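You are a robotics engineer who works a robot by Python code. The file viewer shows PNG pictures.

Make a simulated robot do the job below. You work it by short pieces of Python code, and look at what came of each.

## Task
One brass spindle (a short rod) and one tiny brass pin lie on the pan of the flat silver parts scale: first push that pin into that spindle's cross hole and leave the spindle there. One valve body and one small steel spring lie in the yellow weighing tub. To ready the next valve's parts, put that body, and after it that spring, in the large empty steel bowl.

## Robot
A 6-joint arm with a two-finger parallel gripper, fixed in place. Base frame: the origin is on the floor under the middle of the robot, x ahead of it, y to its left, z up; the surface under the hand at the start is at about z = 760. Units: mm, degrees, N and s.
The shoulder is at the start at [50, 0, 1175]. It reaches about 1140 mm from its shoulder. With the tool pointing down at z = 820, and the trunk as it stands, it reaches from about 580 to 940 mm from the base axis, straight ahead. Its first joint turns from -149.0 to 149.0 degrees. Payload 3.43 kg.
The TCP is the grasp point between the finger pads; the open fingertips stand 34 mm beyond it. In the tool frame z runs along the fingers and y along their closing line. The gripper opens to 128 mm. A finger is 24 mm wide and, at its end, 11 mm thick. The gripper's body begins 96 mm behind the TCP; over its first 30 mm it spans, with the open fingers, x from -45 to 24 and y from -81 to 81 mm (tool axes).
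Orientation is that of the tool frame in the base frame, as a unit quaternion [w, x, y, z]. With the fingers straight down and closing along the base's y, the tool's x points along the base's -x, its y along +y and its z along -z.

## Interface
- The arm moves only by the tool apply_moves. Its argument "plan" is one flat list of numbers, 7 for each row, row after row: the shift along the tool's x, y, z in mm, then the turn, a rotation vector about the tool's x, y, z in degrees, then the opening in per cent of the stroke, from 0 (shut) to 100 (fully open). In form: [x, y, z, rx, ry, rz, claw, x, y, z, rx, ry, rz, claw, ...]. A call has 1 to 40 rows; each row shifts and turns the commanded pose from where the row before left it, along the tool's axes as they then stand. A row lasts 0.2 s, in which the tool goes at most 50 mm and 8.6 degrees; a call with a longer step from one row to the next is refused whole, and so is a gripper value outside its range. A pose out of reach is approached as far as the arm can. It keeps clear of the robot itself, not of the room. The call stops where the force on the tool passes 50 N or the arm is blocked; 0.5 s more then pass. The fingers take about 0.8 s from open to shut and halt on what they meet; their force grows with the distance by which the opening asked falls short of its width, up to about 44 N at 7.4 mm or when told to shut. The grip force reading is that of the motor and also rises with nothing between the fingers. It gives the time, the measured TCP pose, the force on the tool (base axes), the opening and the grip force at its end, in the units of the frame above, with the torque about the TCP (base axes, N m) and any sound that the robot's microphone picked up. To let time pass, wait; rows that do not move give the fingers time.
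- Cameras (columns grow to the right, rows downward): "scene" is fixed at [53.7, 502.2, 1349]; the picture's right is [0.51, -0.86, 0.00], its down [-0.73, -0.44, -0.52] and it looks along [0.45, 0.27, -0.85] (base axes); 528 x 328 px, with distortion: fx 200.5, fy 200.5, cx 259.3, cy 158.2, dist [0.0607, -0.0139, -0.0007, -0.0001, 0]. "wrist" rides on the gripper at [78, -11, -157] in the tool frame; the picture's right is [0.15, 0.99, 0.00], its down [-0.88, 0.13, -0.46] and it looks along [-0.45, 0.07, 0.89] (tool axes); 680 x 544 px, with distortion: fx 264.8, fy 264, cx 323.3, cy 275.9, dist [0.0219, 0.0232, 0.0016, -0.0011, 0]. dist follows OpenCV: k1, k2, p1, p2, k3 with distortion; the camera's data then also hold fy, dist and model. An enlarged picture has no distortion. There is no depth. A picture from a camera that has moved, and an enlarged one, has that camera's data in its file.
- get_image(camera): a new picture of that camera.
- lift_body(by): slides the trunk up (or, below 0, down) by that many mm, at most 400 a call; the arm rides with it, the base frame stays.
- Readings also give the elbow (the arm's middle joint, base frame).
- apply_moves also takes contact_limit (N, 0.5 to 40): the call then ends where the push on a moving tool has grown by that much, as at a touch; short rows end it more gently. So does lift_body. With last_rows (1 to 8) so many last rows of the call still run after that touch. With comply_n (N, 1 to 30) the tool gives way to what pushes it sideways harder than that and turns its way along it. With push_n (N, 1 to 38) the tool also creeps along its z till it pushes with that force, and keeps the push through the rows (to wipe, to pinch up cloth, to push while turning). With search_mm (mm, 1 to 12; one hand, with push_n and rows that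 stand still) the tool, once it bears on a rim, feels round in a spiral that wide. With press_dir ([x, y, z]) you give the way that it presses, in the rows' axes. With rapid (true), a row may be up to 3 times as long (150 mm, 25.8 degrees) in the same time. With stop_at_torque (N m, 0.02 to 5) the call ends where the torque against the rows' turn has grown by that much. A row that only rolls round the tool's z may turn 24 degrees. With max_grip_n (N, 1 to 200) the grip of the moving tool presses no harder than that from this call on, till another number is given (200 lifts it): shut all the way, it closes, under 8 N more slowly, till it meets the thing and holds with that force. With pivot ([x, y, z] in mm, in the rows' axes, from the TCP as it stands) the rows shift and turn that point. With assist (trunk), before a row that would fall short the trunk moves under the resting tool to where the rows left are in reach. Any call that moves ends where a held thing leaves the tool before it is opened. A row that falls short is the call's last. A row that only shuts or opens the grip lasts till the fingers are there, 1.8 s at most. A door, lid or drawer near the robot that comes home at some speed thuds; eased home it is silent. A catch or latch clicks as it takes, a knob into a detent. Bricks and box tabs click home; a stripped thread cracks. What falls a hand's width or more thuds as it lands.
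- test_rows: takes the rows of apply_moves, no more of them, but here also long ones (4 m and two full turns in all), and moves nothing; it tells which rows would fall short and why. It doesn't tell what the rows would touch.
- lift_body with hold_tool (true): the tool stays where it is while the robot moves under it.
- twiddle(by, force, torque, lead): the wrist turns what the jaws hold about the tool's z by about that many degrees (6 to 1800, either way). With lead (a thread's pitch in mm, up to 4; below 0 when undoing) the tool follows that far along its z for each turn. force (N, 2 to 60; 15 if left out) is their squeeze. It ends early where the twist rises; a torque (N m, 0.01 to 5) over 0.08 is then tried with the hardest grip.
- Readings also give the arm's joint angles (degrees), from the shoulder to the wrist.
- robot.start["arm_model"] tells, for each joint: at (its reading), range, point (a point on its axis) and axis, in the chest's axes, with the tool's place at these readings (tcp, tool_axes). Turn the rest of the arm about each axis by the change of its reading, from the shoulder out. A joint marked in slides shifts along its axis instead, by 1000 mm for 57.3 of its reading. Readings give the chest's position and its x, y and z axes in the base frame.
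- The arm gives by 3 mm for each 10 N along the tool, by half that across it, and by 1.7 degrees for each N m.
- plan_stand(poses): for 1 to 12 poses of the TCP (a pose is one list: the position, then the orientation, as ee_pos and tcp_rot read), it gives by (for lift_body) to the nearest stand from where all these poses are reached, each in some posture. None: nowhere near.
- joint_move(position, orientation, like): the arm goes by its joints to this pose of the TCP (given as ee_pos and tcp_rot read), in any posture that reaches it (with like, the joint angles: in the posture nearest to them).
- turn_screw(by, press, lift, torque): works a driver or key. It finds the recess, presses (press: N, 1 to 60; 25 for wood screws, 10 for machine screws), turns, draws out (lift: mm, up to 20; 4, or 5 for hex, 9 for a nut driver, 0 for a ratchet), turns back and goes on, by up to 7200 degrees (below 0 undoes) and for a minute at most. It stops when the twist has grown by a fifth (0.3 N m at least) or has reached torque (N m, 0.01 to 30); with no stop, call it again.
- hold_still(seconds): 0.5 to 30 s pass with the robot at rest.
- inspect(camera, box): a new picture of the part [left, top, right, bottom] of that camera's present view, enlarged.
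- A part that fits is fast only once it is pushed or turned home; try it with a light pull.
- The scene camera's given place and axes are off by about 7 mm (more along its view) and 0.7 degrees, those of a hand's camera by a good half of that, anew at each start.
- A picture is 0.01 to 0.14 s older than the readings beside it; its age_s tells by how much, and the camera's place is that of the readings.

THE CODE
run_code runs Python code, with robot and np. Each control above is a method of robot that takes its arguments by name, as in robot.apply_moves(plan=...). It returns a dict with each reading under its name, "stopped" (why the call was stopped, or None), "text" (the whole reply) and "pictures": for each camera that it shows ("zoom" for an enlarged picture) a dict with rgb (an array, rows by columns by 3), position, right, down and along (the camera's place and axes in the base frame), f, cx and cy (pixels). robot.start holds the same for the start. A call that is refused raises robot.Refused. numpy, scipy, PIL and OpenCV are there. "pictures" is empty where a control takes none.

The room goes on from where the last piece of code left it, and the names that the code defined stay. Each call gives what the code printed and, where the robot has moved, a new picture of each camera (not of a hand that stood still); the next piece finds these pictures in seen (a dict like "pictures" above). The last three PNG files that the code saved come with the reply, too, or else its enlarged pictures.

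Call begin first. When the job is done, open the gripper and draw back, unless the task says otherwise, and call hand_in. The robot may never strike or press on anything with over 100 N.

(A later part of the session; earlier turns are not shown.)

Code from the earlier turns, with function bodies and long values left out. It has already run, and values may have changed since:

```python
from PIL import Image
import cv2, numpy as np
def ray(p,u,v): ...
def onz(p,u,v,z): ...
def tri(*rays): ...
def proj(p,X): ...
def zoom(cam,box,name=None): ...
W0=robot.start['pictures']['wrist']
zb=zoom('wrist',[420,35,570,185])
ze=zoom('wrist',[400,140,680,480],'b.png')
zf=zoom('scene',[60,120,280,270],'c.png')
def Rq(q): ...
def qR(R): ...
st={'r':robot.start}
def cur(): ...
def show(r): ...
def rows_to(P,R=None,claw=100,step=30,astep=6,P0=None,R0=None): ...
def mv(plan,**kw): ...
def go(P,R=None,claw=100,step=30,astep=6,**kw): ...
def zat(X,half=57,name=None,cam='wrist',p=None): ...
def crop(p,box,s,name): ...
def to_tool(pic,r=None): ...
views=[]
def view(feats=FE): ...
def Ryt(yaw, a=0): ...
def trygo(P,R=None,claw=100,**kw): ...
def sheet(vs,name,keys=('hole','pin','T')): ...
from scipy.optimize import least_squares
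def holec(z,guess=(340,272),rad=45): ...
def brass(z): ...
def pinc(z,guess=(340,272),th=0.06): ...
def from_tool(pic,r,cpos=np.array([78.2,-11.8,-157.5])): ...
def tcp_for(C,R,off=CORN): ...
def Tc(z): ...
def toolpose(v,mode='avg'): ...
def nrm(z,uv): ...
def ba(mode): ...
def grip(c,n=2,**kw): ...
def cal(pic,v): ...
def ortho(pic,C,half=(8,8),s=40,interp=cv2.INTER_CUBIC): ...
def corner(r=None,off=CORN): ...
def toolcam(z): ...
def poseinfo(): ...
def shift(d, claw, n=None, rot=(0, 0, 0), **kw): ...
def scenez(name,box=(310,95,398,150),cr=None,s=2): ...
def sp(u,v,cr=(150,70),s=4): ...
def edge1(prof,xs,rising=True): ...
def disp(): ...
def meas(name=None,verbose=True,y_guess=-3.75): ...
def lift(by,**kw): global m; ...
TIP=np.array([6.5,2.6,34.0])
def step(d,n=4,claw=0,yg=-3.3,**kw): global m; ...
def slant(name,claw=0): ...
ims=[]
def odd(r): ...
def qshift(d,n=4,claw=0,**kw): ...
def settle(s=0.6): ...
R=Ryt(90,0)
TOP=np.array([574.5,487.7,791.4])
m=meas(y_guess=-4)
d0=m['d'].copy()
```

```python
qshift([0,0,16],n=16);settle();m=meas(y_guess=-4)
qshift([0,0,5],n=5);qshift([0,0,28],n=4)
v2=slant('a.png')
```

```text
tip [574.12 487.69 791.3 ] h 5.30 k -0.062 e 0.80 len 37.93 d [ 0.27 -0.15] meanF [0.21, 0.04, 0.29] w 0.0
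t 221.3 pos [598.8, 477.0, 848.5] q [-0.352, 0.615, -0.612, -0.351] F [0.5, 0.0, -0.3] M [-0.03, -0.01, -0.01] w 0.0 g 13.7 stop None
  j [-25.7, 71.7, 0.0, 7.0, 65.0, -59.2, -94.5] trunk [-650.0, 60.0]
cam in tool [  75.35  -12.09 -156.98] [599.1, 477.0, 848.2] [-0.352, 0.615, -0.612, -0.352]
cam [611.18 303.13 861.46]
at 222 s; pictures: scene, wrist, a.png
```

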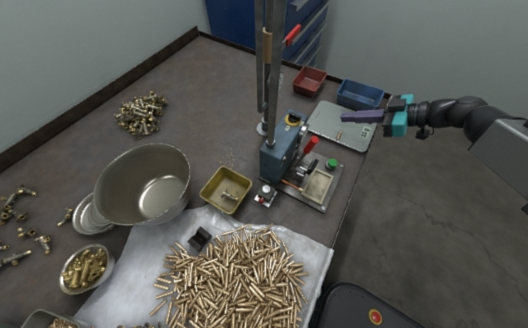

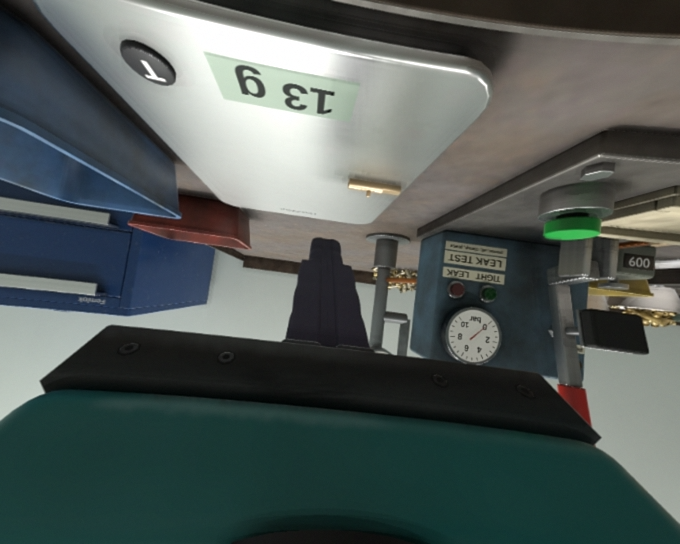

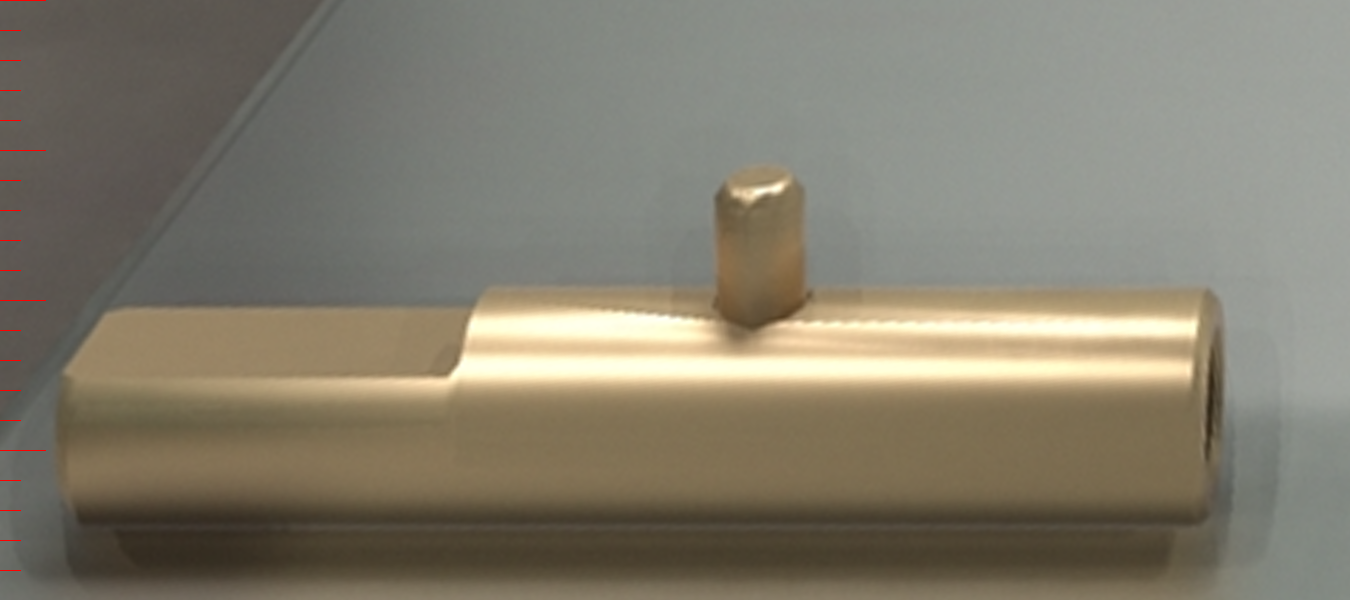

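```python
trygo([590,470,930],Ryt(45,0),claw=30,astep=5)
trygo([450,400,1060],Ryt(0,0),claw=30,astep=5)
print('tub rim',[onz(zb,*uv,820) for uv in [(275,42),(528,85),(400,408),(158,375)]])
print('tub rim tri',[tri(ray(zb,*a),ray(zf,*b)) for a,b in [((275,45),(389,206)),((522,90),(323,163)),((400,403),(372,103)),((163,372),(434,135))]])
print('body',onz(zb,288,216,778),'spring',onz(zb,222,288,765))
print('pole base',onz(W0,448,196,940),'machine top corners',[onz(ze,*uv,938) for uv in [(362,58),(283,42)]])
print('bowl rim',[onz(zf,*uv,880) for uv in [(100,160),(230,53),(301,110),(200,226)]])
```

```text
t 225.4 pos [589.9, 470.9, 930.7] q [-0.001, -0.381, 0.924, -0.003] F [-0.2, 0.4, -0.2] M [0.0, -0.02, -0.02] w 38.0 g 0.1 stop None
  j [-41.0, 90.1, 0.0, 11.3, -0.2, -90.3, -3.8] trunk [-650.0, 60.0]
t 227.7 pos [451.4, 398.0, 1058.6] q [0.0, 0.0, 1.0, 0.004] F [0.1, 0.8, 0.4] M [-0.02, 0.02, 0.0] w 38.0 g 0.2 stop None
  j [-44.7, 103.0, 0.0, 3.3, 0.2, -102.7, 44.7] trunk [-650.0, 60.0]
tub rim [array([143.72, 647.67, 820.  ]), array([141.92, 745.48, 820.  ]), array([251.19, 747.98, 820.  ]), array([254.22, 643.02, 820.  ])]
tub rim tri [(array([146.17, 645.31, 825.83]), array([0.36, 0.36])), (array([146.53, 742.11, 828.64]), array([2.95, 2.95])), (array([249.65, 746.14, 822.35]), array([0.42, 0.42])), (array([253.29, 647.9 , 818.25]), array([2.43, 2.43]))]
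body [185.98 693.17 778.  ] spring [213.68 680.81 765.  ]
pole base [317.48 625.25 940.  ] machine top corners [array([292.23, 635.5 , 938.  ]), array([290.17, 573.53, 938.  ])]
bowl rim [array([ 12.9 , 938.08, 880.  ]), array([194.11, 921.52, 880.  ]), array([177.11, 787.01, 880.  ]), array([ 19.11, 786.13, 880.  ])]
at 228 s; pictures: scene, wrist
```

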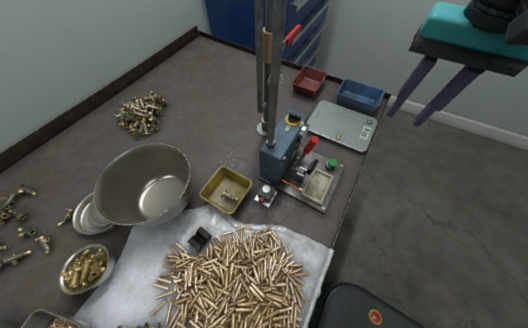

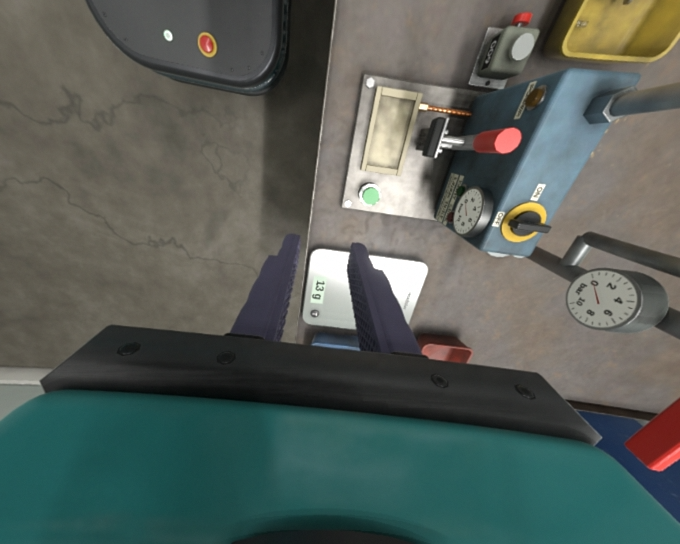

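```python
W3=seen['wrist']
print('red handle',tri(ray(W0,374,218),ray(W3,508,140)))
print('pole base',tri(ray(W0,449,196),ray(W3,604,107)))
print('machine corner',tri(ray(ze,362,58),ray(W3,640,75)),tri(ray(ze,283,42),ray(W3,570,69)))
# is the pole vertical?
print([proj(W0,[326,630,z]) for z in(930,1000,1100,1130)])
def arc(a0,a1,rad,z,yaw0,yaw1,n,claw):
    p,R=cur();rows=[]
    for i in range(1,n+1):
        a=np.radians(a0+(a1-a0)*i/n);P=np.array([50+rad*np.cos(a),rad*np.sin(a),z]);R2=Ryt(yaw0+(yaw1-yaw0)*i/n)
        rows+=rows_to(P,R2,claw,step=48,astep=8,P0=p,R0=R);p,R=P,R2
    return rows
pl=arc(45,82,530,1060,0,90,18,30);print(len(pl)/7,robot.test_rows(plan=pl)['text'])
```

```text
red handle (array([352.06, 534.76, 969.77]), array([1.37, 1.37]))
pole base (array([317.99, 632.59, 925.05]), array([1.34, 1.34]))
machine corner (array([293.83, 644.4 , 922.24]), array([1.3, 1.3])) (array([293.85, 578.78, 931.34]), array([4.53, 4.53]))
[array([445.91, 201.8 ]), array([473.18, 215.22]), array([544.62, 249.52]), array([582.97, 267.26])]
18.0 would fall short: row 4, 5, 6, 7, 8, 9, 10, 11, 12, 13, 14, 15, 16, 17, 18 (row 4: the arm would meet the robot's body; short by 11.0 mm and 3.0 degrees; the last pose is in reach with the trunk moved by 50.0 mm; with assist the robot looks for a place from which the rows are in reach)
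at 228 s; pictures: scene, wrist
```

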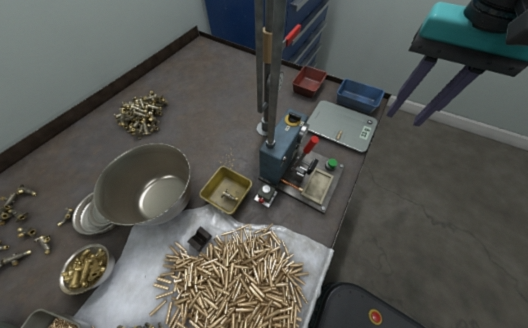

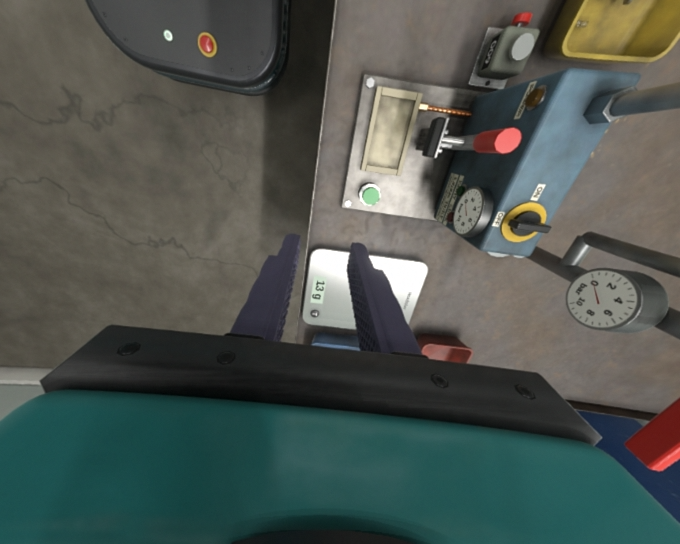

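```python
for rad,z,y0,y1 in [(560,1030,0,90),(550,1010,0,90),(570,1030,0,90),(560,1060,0,90),(540,1030,0,0),(530,1030,-10,0)]:
    pl=arc(45,82,rad,z,y0,y1,18,30);print(rad,z,y0,y1,len(pl)/7,robot.test_rows(plan=pl)['text'][:170])
```

```text
560 1030 0 90 18.0 every row is in reach
550 1010 0 90 19.0 every row is in reach
570 1030 0 90 18.0 every row is in reach
560 1060 0 90 18.0 would fall short: row 7, 8, 9, 10, 11, 12, 13, 14, 15, 16 (row 7: the arm would meet the robot's body; short by 18.0 mm and 4.0 degrees; the last pose is in reach with th
540 1030 0 0 18.0 every row is in reach
530 1030 -10 0 19.0 every row is in reach
at 228 s; pictures: scene, wrist
```

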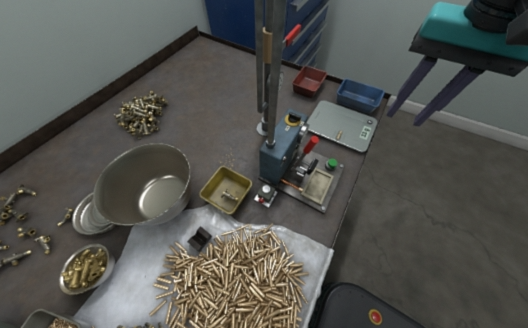

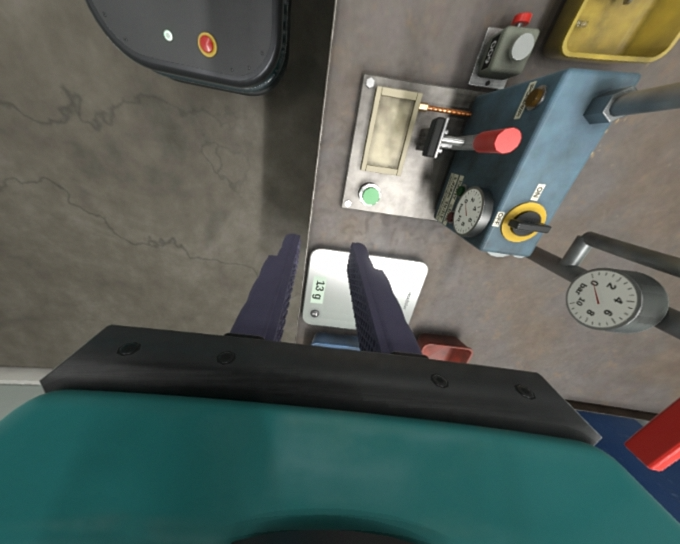

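```python
pl=arc(45,80,550,1020,0,90,20,30);t=robot.test_rows(plan=pl)['text'];print(t)
if t.startswith('every'): r=mv(pl);odd(r)
```

```text
every row is in reach
t 232.0 pos [144.7, 542.0, 1020.9] q [-0.003, -0.707, 0.707, -0.002] F [-0.5, -0.4, 0.5] M [0.02, -0.03, 0.0] w 38.0 g 0.1 stop None
  j [-80.1, 99.4, 0.0, 2.3, 0.0, -99.8, -9.9] trunk [-650.0, 60.0]
at 232 s; pictures: scene, wrist
```

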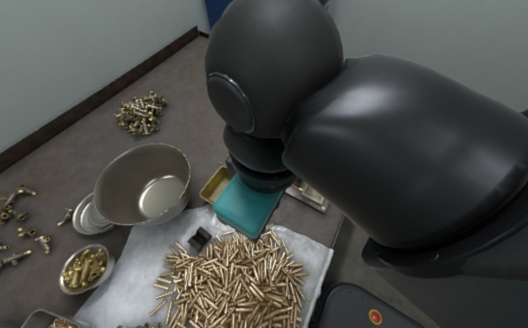

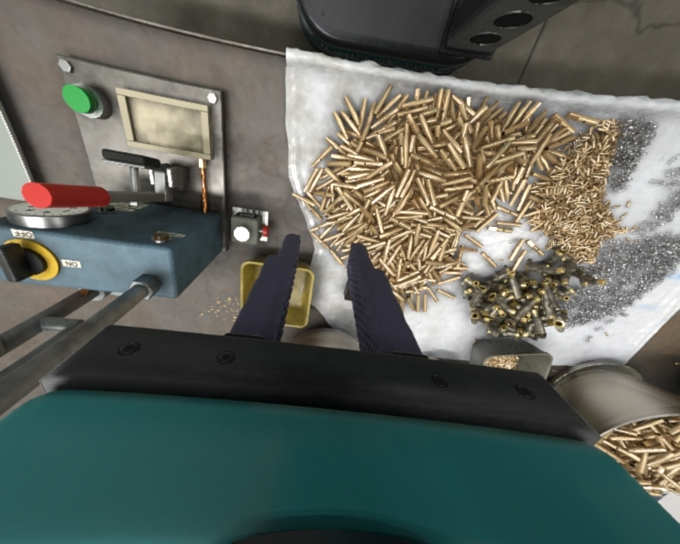

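```python
trygo([165,740,980],Ryt(90),claw=60,step=25)
BODY=np.array([186,693,778.]);SPR=np.array([213.7,681,765.])
t1=view({'body':BODY,'spr':SPR})
zt1=zat([195,695,780],half=62,name='a.png');qt1=cal(zt1,t1)
```

```text
t 234.3 pos [165.0, 741.1, 981.8] q [0.001, -0.707, 0.707, -0.001] F [-0.5, -0.2, 0.2] M [0.04, -0.01, 0.03] w 77.1 g 0.0 stop None
  j [-81.2, 94.0, 0.0, 13.3, -0.1, -94.0, -8.8] trunk [-650.0, 60.0]
cam in tool [  77.56  -10.24 -157.19] [165.1, 740.9, 981.7] [0.002, -0.707, 0.707, 0.0]
at 235 s; pictures: scene, wrist, a.png
```

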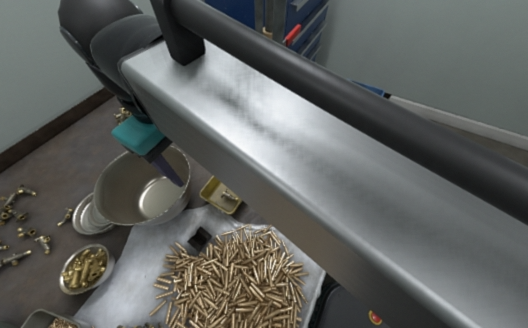

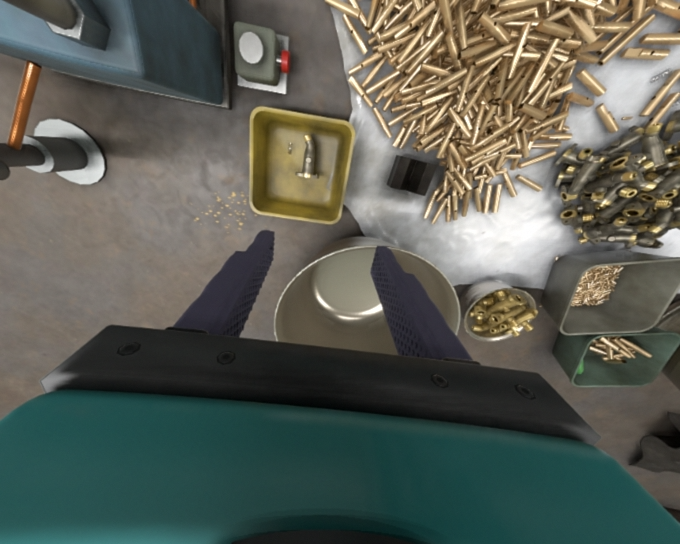

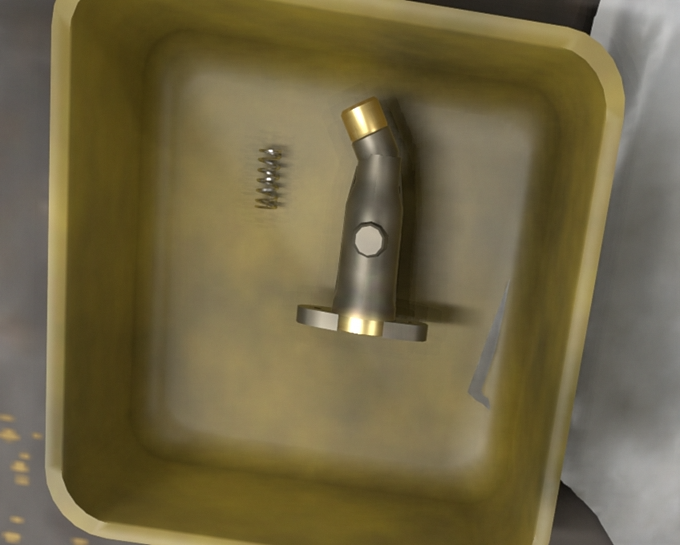

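```python
qb=cal(zb,{'r':robot.start,'w':W0})
for n,a,b in [('boss',(288.5,216),(369.5,239.5)),('spring',(222,288.5),(269,177)),('nose',(216,222),(359,103)),('ear -x',(336,185),(427,332)),('ear +x',(308,267),(298,313))]:
    print(n,tri(ray(qb,*a),ray(qt1,*b)))
w1=cal(t1['w'],t1)
trygo([110,850,1020],Ryt(90),claw=100,step=25)
t2=view({});w2=cal(t2['w'],t2)
zt2_=zat([195,695,780],half=62,name='a.png');qt2=cal(zt2_,t2)
zbw=zoom('wrist',[215,130,440,310],'b.png');qbw=cal(zbw,t2)
```

```text
boss (array([190.89, 688.23, 790.56]), array([0.35, 0.35]))
spring (array([216.57, 680.25, 767.51]), array([0.11, 0.11]))
nose (array([196.33, 662.13, 783.94]), array([0.66, 0.66]))
ear -x (array([176.17, 706.48, 783.27]), array([0.05, 0.05]))
ear +x (array([205.76, 706.45, 784.49]), array([0.06, 0.06]))
t 236.6 pos [110.4, 846.9, 1019.6] q [0.001, -0.706, 0.708, 0.002] F [-0.4, -0.7, -0.2] M [0.03, -0.03, 0.02] w 127.8 g 0.1 stop None
  j [-85.9, 96.1, 0.0, 19.2, 0.0, -96.0, -4.1] trunk [-650.0, 60.0]
cam in tool [  77.17  -12.17 -158.47] [110.4, 846.9, 1019.5] [0.001, -0.706, 0.708, 0.003]
at 237 s; pictures: scene, wrist, a.png, b.png
```

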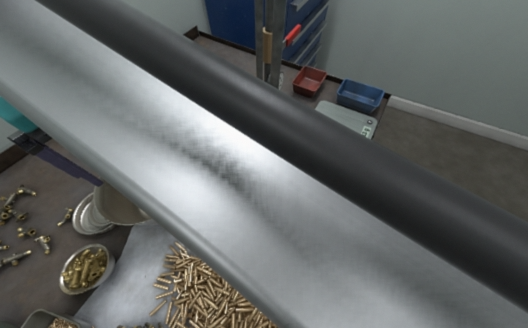

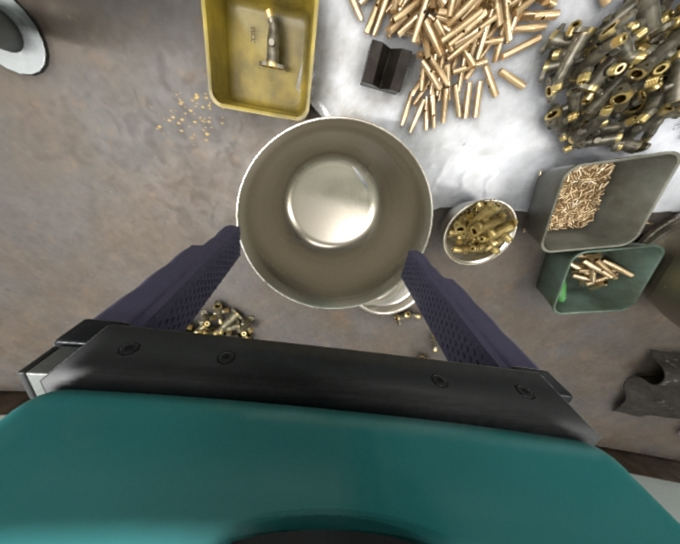

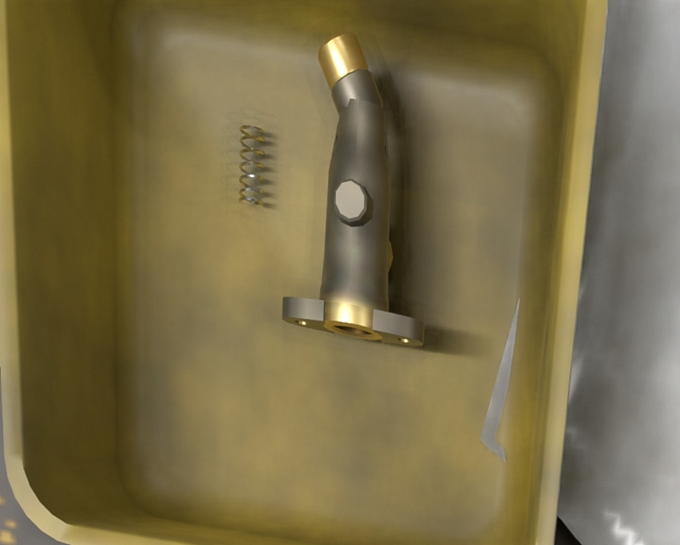

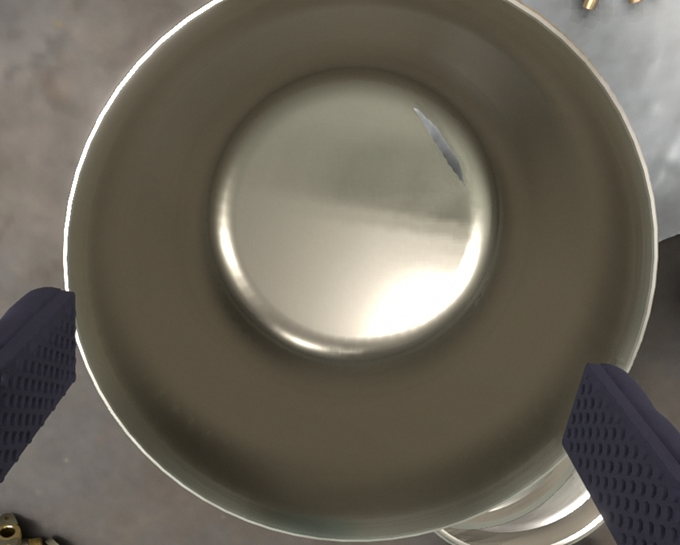

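```python
for n,a,b,c in [('boss',(288.5,216),(369.5,239.5),(350.5,201)),('spring',(222,288.5),(269,177),(252,164.5))]:
    print(n,tri(ray(qb,*a),ray(qt1,*b),ray(qt2,*c)))
rim=[(w2,u) for u in [(237,215),(260,152),(335,117),(400,140),(433,210),(405,278),(330,308),(262,278)]]+[(w1,u) for u in [(274,320),(295,277),(355,247),(420,256),(461,310)]]
def fr(x): return [np.linalg.norm(onz(p,*u,x[2])[:2]-x[:2])-x[3] for p,u in rim]
s=least_squares(fr,[100,860,880,100]);print('rim',s.x,np.round(s.fun,1))
fl=[(w2,u) for u in [(287,205),(331,154),(377,200),(331,248)]]
print([onz(p,*u,764) for p,u in fl])
for z in(815,822): print('tub rim',z,[onz(w1,*u,z) for u in [(252,107),(357,122),(341,224),(249,213)]],[onz(w2,*u,z) for u in [(308,120),(209,106)]])
print('tub floor',[onz(qt1,*u,764) for u in [(165,40),(545,85),(500,490),(150,445)]])
print('spring ends',onz(qt1,271,145,767),onz(qt1,266,209,767),'dia',np.linalg.norm(onz(qt1,257,180,767)-onz(qt1,279,183,767)))
print('body w',onz(qt1,341,238,780),onz(qt1,402,243,780),onz(qt1,335,300,780),onz(qt1,396,305,780),'flange',onz(qt1,360,334,784))
Image.fromarray(ortho(qt2,[197,692,778],(45,45),11)).save('a.png')
Image.fromarray(ortho(qt1,[197,692,778],(45,45),11)).save('b.png')
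crop(zb,(190,160,370,310),5,'c.png')
```

```text
boss (array([191.16, 687.95, 791.69]), array([0.54, 0.38, 0.41]))
spring (array([216.66, 680.02, 768.35]), array([0.2 , 0.26, 0.2 ]))
rim [ 97.09 857.53 887.54 108.36] [-0.1 -0.1 -0.6 -0.5  0.2 -0.1 -0.7  0.   0.9  0.1 -0.1 -0.2  1.2]
[array([164.93, 868.09, 764.  ]), array([108.89, 788.05, 764.  ]), array([ 29.55, 841.01, 764.  ]), array([ 86.88, 928.61, 764.  ])]
tub rim 815 [array([252.77, 646.36, 815.  ]), array([143.8 , 643.41, 815.  ]), array([141.37, 753.6 , 815.  ]), array([255.04, 756.4 , 815.  ])] [array([142.69, 754.14, 815.  ]), array([255.25, 757.86, 815.  ])]
tub rim 822 [array([251.09, 646.73, 822.  ]), array([144.47, 643.83, 822.  ]), array([142.1 , 751.64, 822.  ]), array([253.31, 754.38, 822.  ])] [array([142.29, 754.42, 822.  ]), array([252.68, 758.07, 822.  ])]
tub floor [array([242.43, 656.27, 764.  ]), array([156.94, 652.85, 764.  ]), array([152.65, 743.73, 764.  ]), array([241.44, 745.34, 764.  ])]
spring ends [216.84 673.7  767.  ] [216.84 687.12 767.  ] dia 5.074245835218531
body w [198.09 689.8  780.  ] [184.31 688.85 780.  ] [198.03 703.01 780.  ] [184.01 702.07 780.  ] flange [191.31 709.01 784.  ]
at 237 s; pictures: a.png, b.png, c.png
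```

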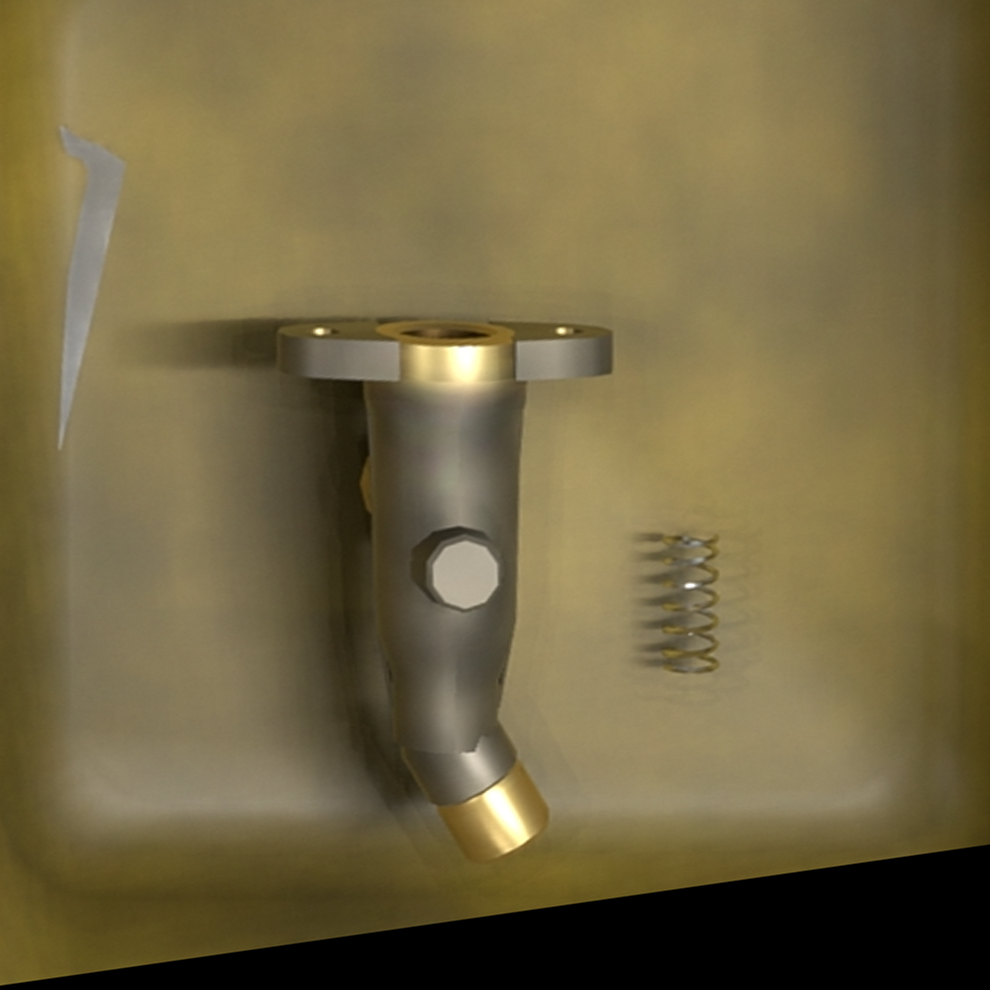

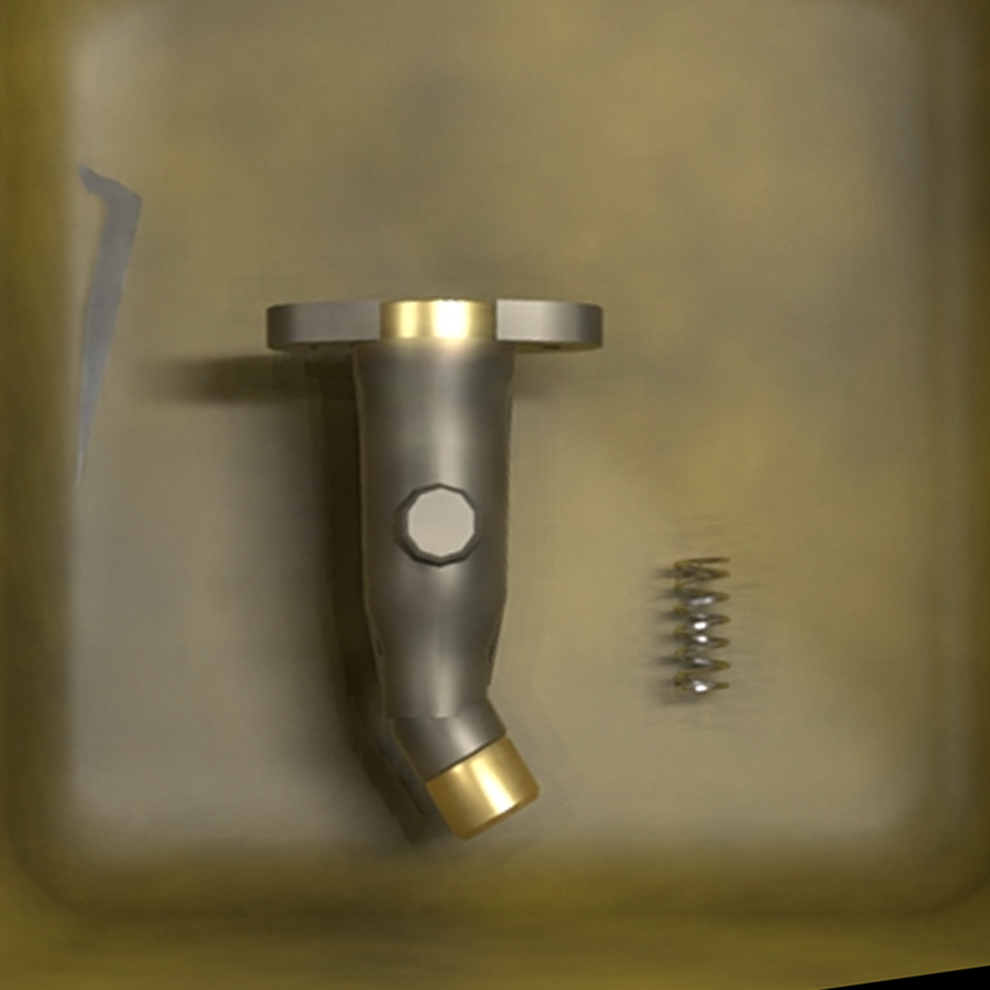

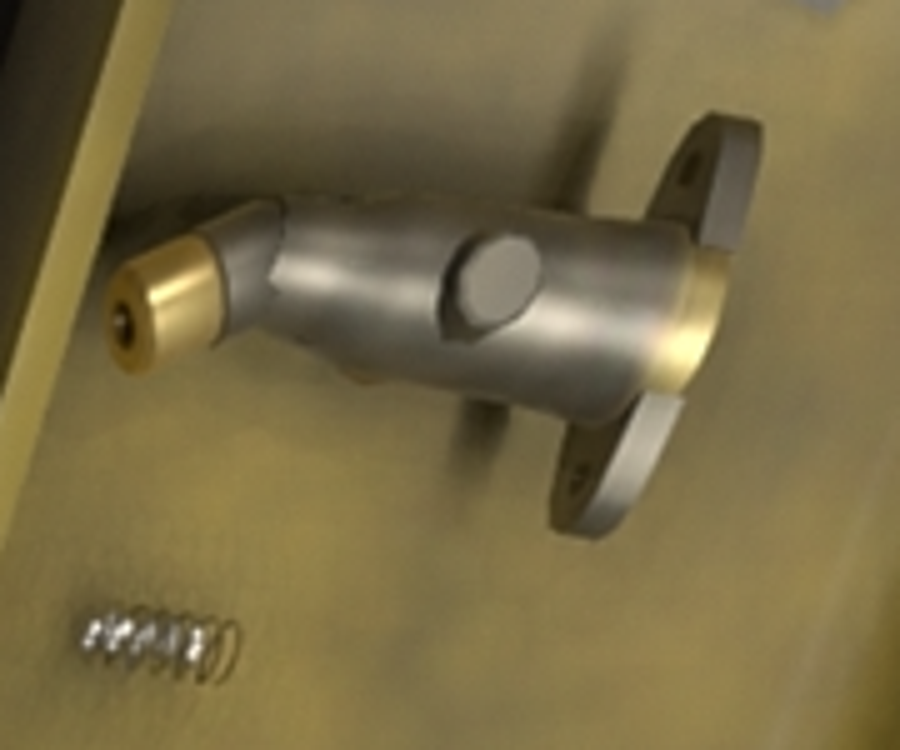

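```python
R=Ryt(90)
grip(22,3,max_grip_n=20)
trygo([185,700,980],R,claw=22,step=25)
trygo([191.1,688.5,880],R,claw=22,step=12)
t3=view({});z3=zat([197,690,780],half=57,name='a.png');q3=cal(z3,t3)
Image.fromarray(ortho(q3,[191.1,688.5,782],(45,40),11)).save('b.png')
zoom('scene',[170,60,350,230],'c.png')
```

```text
claw 22 w 27.9 g 0.0 t 243.0 None
t 244.9 pos [185.2, 701.3, 979.9] q [0.0, 0.707, -0.707, -0.002] F [0.4, -0.2, -0.8] M [0.01, -0.02, 0.0] w 27.9 g 0.1 stop None
  j [-79.0, 94.0, 0.0, 11.2, 0.2, -94.0, -11.0] trunk [-650.0, 60.0]
t 247.2 pos [191.1, 687.2, 878.3] q [0.0, 0.707, -0.707, -0.001] F [0.2, 0.6, 0.7] M [-0.04, 0.01, -0.01] w 27.9 g 0.0 stop None
  j [-78.3, 85.9, 0.0, 10.5, 0.1, -85.9, -11.7] trunk [-650.0, 60.0]
cam in tool [  77.18  -11.28 -157.33] [190.9, 687.5, 878.4] [0.0, 0.707, -0.707, -0.001]
at 248 s; pictures: scene, wrist, a.png, b.png, c.png
```

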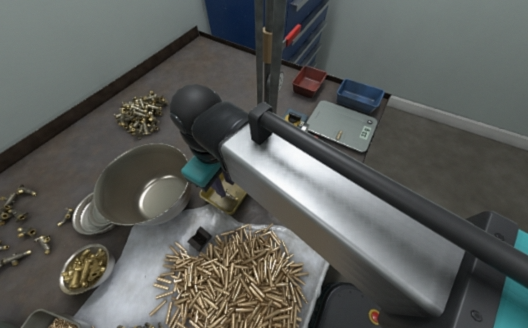

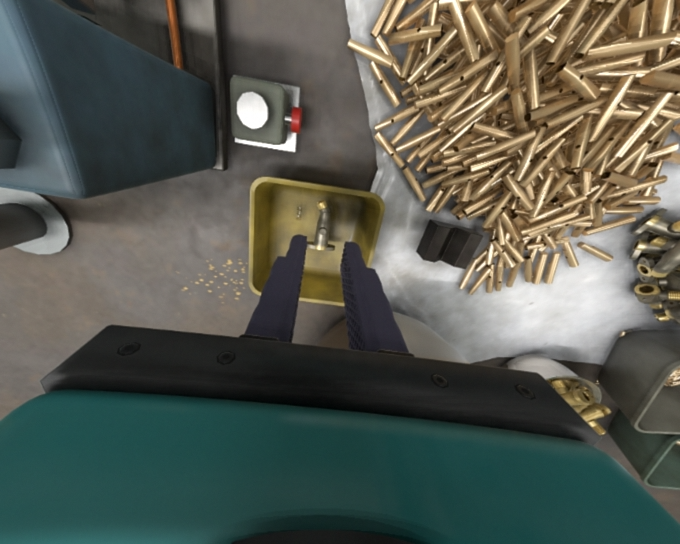

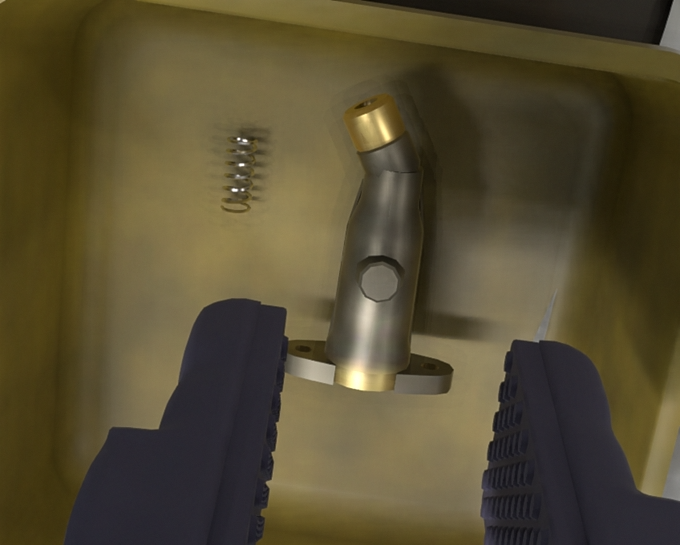

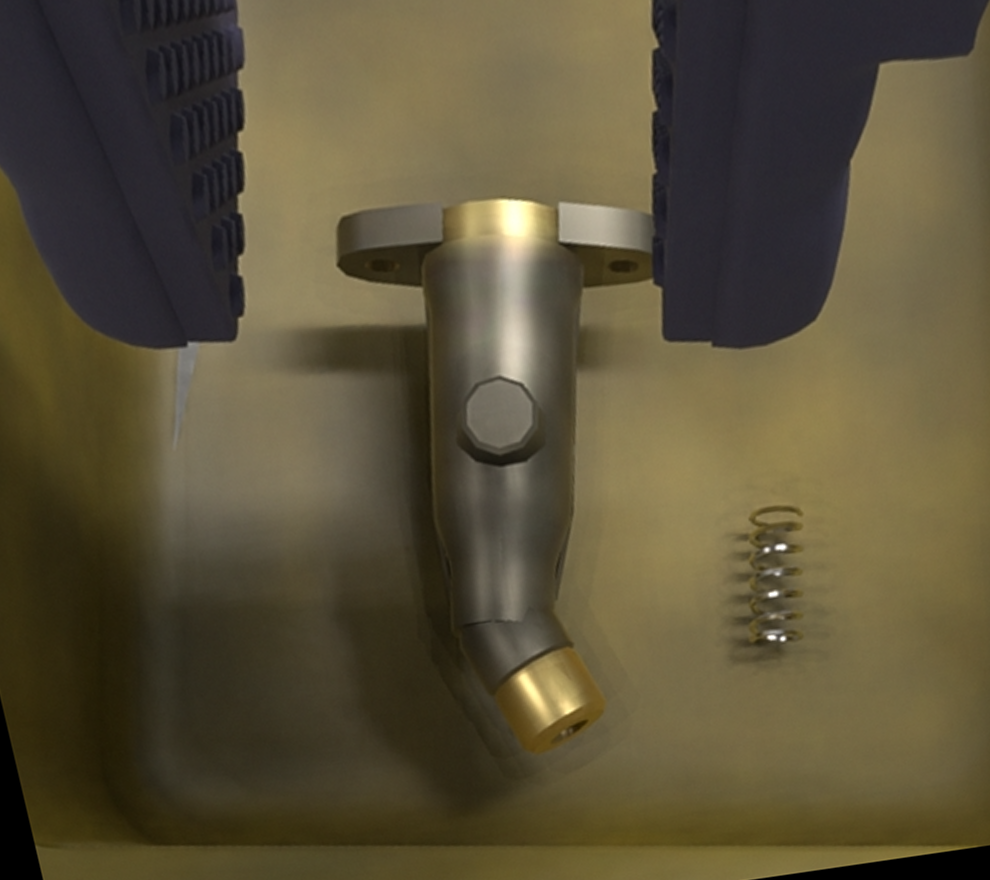

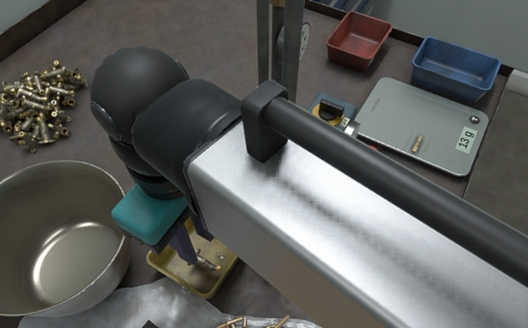

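```python
w3=cal(t3['w'],t3)
print('machine corner',tri(ray(w3,82,198),ray(cal(ze,{'r':robot.start,'w':W0}),362,58),ray(w1,143,79)))
trygo([191.7,688.8,835],R,claw=22,step=8,contact_limit=4)
trygo([191.7,688.8,808.5],R,claw=22,step=4,contact_limit=3)
settle();zoom('wrist',[265,195,389,294],'a.png')
```

```text
machine corner (array([296.  , 646.89, 920.27]), array([0.92, 2.39, 1.77]))
t 250.1 pos [192.8, 688.4, 835.2] q [0.0, 0.707, -0.707, -0.001] F [0.3, 0.3, 0.8] M [-0.03, 0.01, -0.01] w 27.9 g 0.2 stop None
  j [-78.3, 82.4, 0.0, 10.8, 0.1, -82.4, -11.7] trunk [-650.0, 60.0]
t 251.9 pos [191.0, 688.9, 808.6] q [-0.002, -0.707, 0.707, -0.003] F [0.5, 0.4, 0.2] M [0.01, -0.01, 0.01] w 27.9 g 0.1 stop None
  j [-78.5, 80.4, 0.0, 11.2, -0.2, -80.8, -11.4] trunk [-650.0, 60.0]
at 252 s; pictures: scene, wrist, a.png
```

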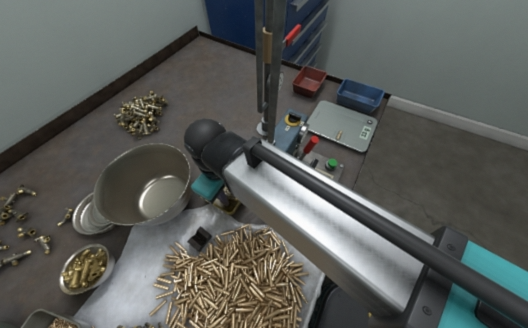

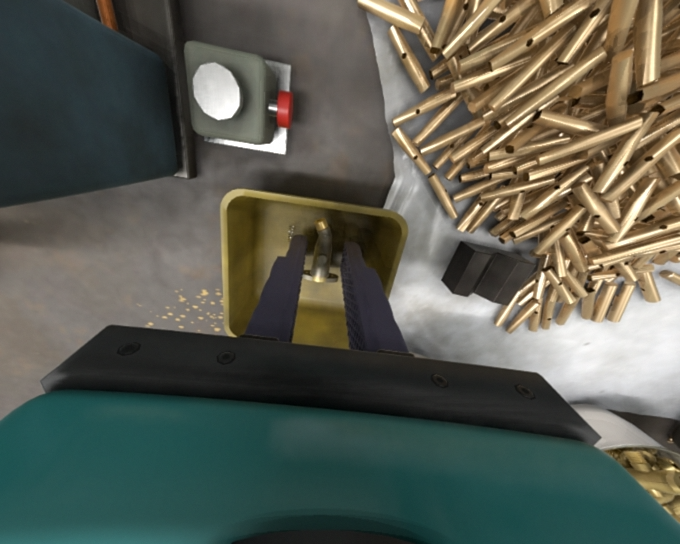

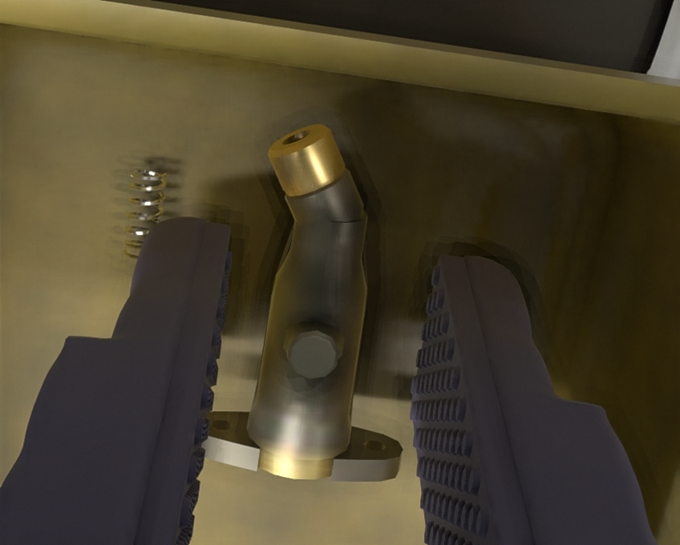

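```python
r=grip(0,6,max_grip_n=20);show(r);odd(r)
zoom('wrist',[265,195,389,294],'a.png')
if r['width']>8:
    r=shift([0,0,15],0,n=5);odd(r)
    r=trygo([188,692,965],R,claw=0,step=15);odd(r)
    settle();zoom('wrist',[265,195,389,294],'b.png')
```

```text
claw 0 w 12.9 g 18.7 t 255.2 None
t 255.2 pos [190.5, 689.1, 808.5] q [-0.002, -0.707, 0.707, -0.003] F [0.0, -1.0, -0.8] M [0.02, 0.01, -0.03] w 12.9 g 18.7 stop None
  j [-78.6, 80.3, 0.0, 11.2, -0.3, -80.8, -11.4] trunk [-650.0, 60.0]
t 256.6 pos [191.8, 689.4, 824.3] q [-0.002, -0.707, 0.707, -0.003] F [0.1, 0.5, 0.1] M [0.01, -0.01, 0.0] w 12.9 g 19.2 stop None
  j [-78.5, 81.5, 0.0, 11.1, -0.3, -82.0, -11.4] trunk [-650.0, 60.0]
t 259.0 pos [184.4, 691.7, 965.4] q [0.001, 0.707, -0.707, 0.0] F [0.8, -0.2, -0.4] M [0.02, 0.0, -0.01] w 12.9 g 19.7 stop None
  j [-78.9, 93.0, 0.0, 10.7, 0.1, -93.0, -11.1] trunk [-650.0, 60.0]
at 260 s; pictures: scene, wrist, a.png, b.png
```

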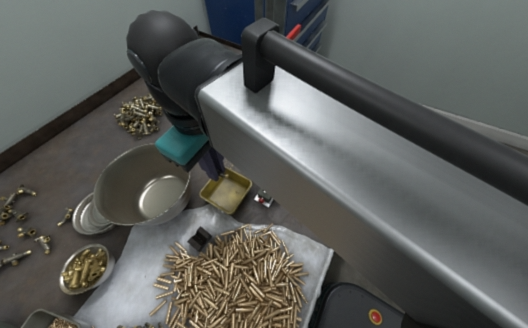

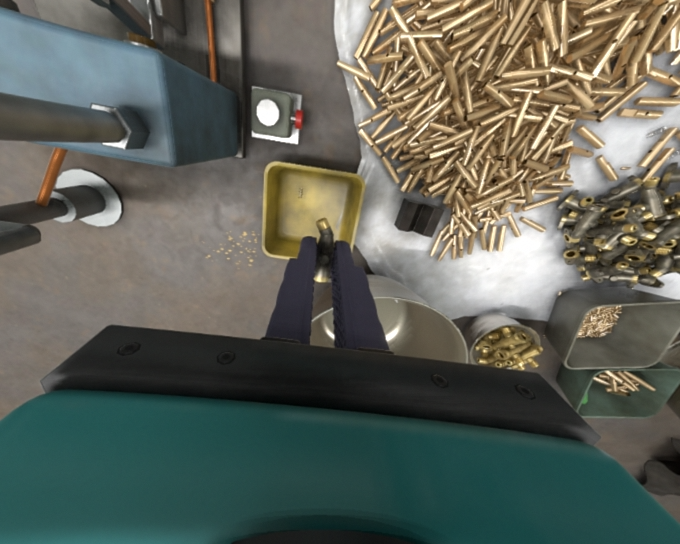

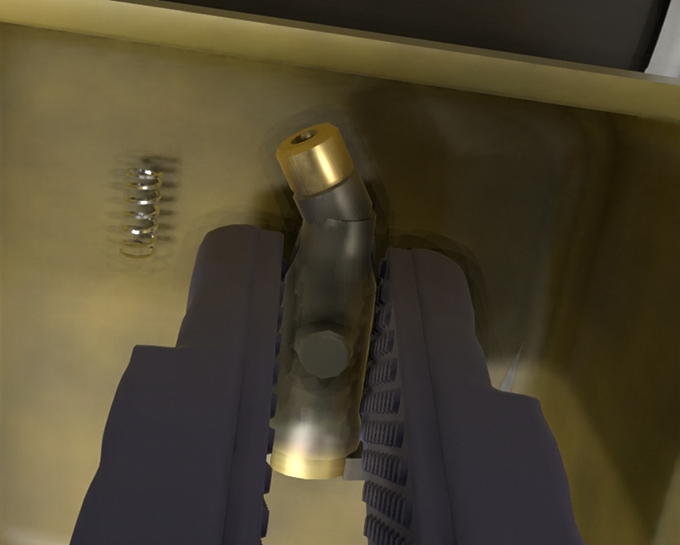

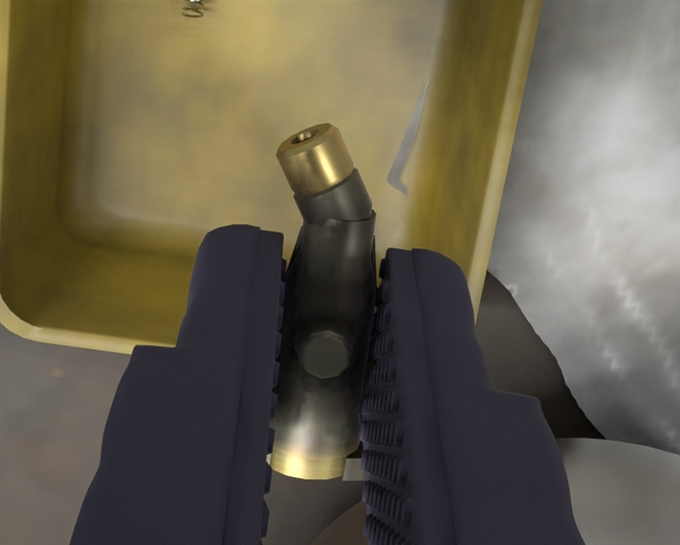

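```python
r=trygo([78,857,965],R,claw=0,step=20);odd(r)
r=trygo([78,857,830],R,claw=0,step=12,contact_limit=5);odd(r)
settle()
if not r['stopped']:
    r=qshift([0,0,-30],n=30,contact_limit=2.0);show(r)
r=settle();print(r['mean force']);zoom('wrist',[265,195,389,294],'a.png')
```

```text
t 262.1 pos [79.0, 856.2, 965.3] q [0.004, -0.707, 0.707, 0.002] F [0.2, -0.1, 0.3] M [-0.02, 0.02, -0.01] w 12.9 g 19.2 stop None
  j [-88.1, 92.5, 0.0, 19.2, -0.2, -92.0, -1.9] trunk [-650.0, 60.0]
t 268.0 pos [79.0, 856.5, 830.5] q [-0.001, 0.707, -0.707, 0.0] F [0.0, 0.6, -1.6] M [0.0, 0.01, -0.02] w 12.9 g 18.9 stop None
  j [-88.1, 83.4, 0.0, 19.6, -0.1, -83.3, -1.9] trunk [-650.0, 60.0]
   >> stopped in row 23: the force on the tool changed by as much as was asked; the commanded pose now lies on the row's line, as far along as the tool got
t 273.7 pos [79.0, 855.9, 808.7] q [-0.002, 0.707, -0.707, 0.001] F [1.2, -0.6, 0.8] M [-0.01, 0.01, -0.02] w 12.9 g 19.3 stop stopped in row 23: the force on the tool changed by as much as was asked; the commanded pose now lies on the row's line, as far along as the tool got
  j [-88.1, 82.0, 0.0, 19.8, -0.1, -81.9, -1.9] trunk [-650.0, 60.0]
[0.22, -0.04, 0.68]
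at 274 s; pictures: scene, wrist, a.png
```

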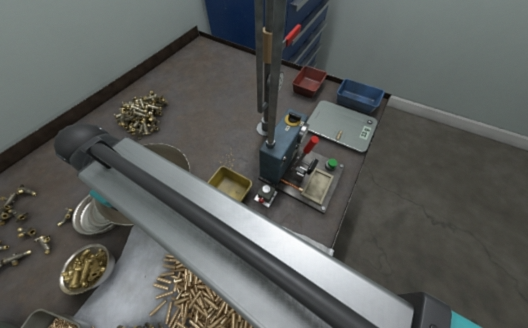

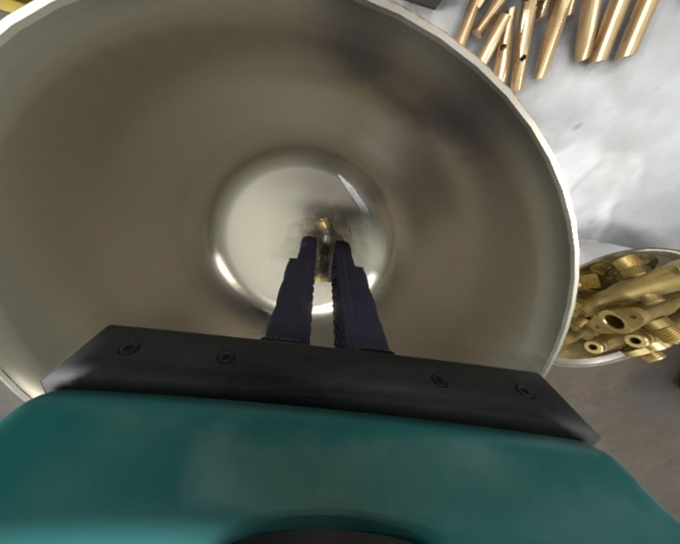

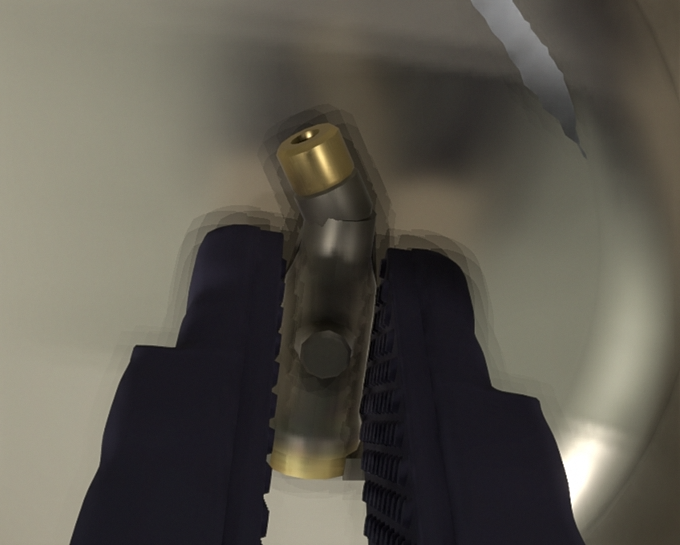

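```python
r=grip(25,4);odd(r)
r=shift([0,0,25],25,n=5);odd(r)
settle();zoom('wrist',[265,170,389,269],'a.png')
r=trygo([85,857,960],R,claw=25,step=15);odd(r)
r=trygo([185,715,960],R,claw=12,step=20);odd(r)
r=trygo([205,690,890],R,claw=12,step=12);odd(r)
t4=view({});z4=zat([216.7,680.2,768],half=57,name='b.png');q4=cal(z4,t4)
Image.fromarray(ortho(q4,[216.7,680.2,767.8],(15,12),30)).save('c.png')
```

```text
claw 25 w 32.0 g 0.0 t 275.6 None
t 276.9 pos [79.1, 857.0, 834.1] q [0.001, 0.707, -0.707, 0.004] F [-0.8, 0.2, 0.3] M [0.01, -0.02, 0.02] w 32.0 g 0.0 stop None
  j [-88.2, 83.7, 0.0, 19.7, -0.4, -83.9, -1.8] trunk [-650.0, 60.0]
t 279.8 pos [86.3, 854.9, 960.2] q [0.0, 0.707, -0.707, -0.004] F [0.8, 0.0, -0.1] M [0.0, 0.01, -0.02] w 32.0 g 0.2 stop None
  j [-87.5, 92.1, 0.0, 19.3, 0.2, -91.8, -2.5] trunk [-650.0, 60.0]
t 282.0 pos [184.6, 716.6, 960.8] q [0.001, -0.707, 0.708, 0.0] F [0.2, -0.4, -0.6] M [0.0, 0.04, -0.01] w 14.5 g 0.1 stop None
  j [-79.4, 92.5, 0.0, 12.0, -0.1, -92.4, -10.7] trunk [-650.0, 60.0]
t 283.8 pos [204.5, 689.0, 891.5] q [0.001, -0.707, 0.708, -0.001] F [-0.3, 0.9, 0.7] M [0.0, -0.01, -0.01] w 14.5 g 0.0 stop None
  j [-77.4, 86.8, 0.0, 10.8, -0.1, -86.8, -12.6] trunk [-650.0, 60.0]
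cam in tool [  76.58  -11.95 -157.27] [204.4, 689.2, 891.7] [0.001, -0.707, 0.708, -0.001]
at 284 s; pictures: scene, wrist, a.png, b.png, c.png
```

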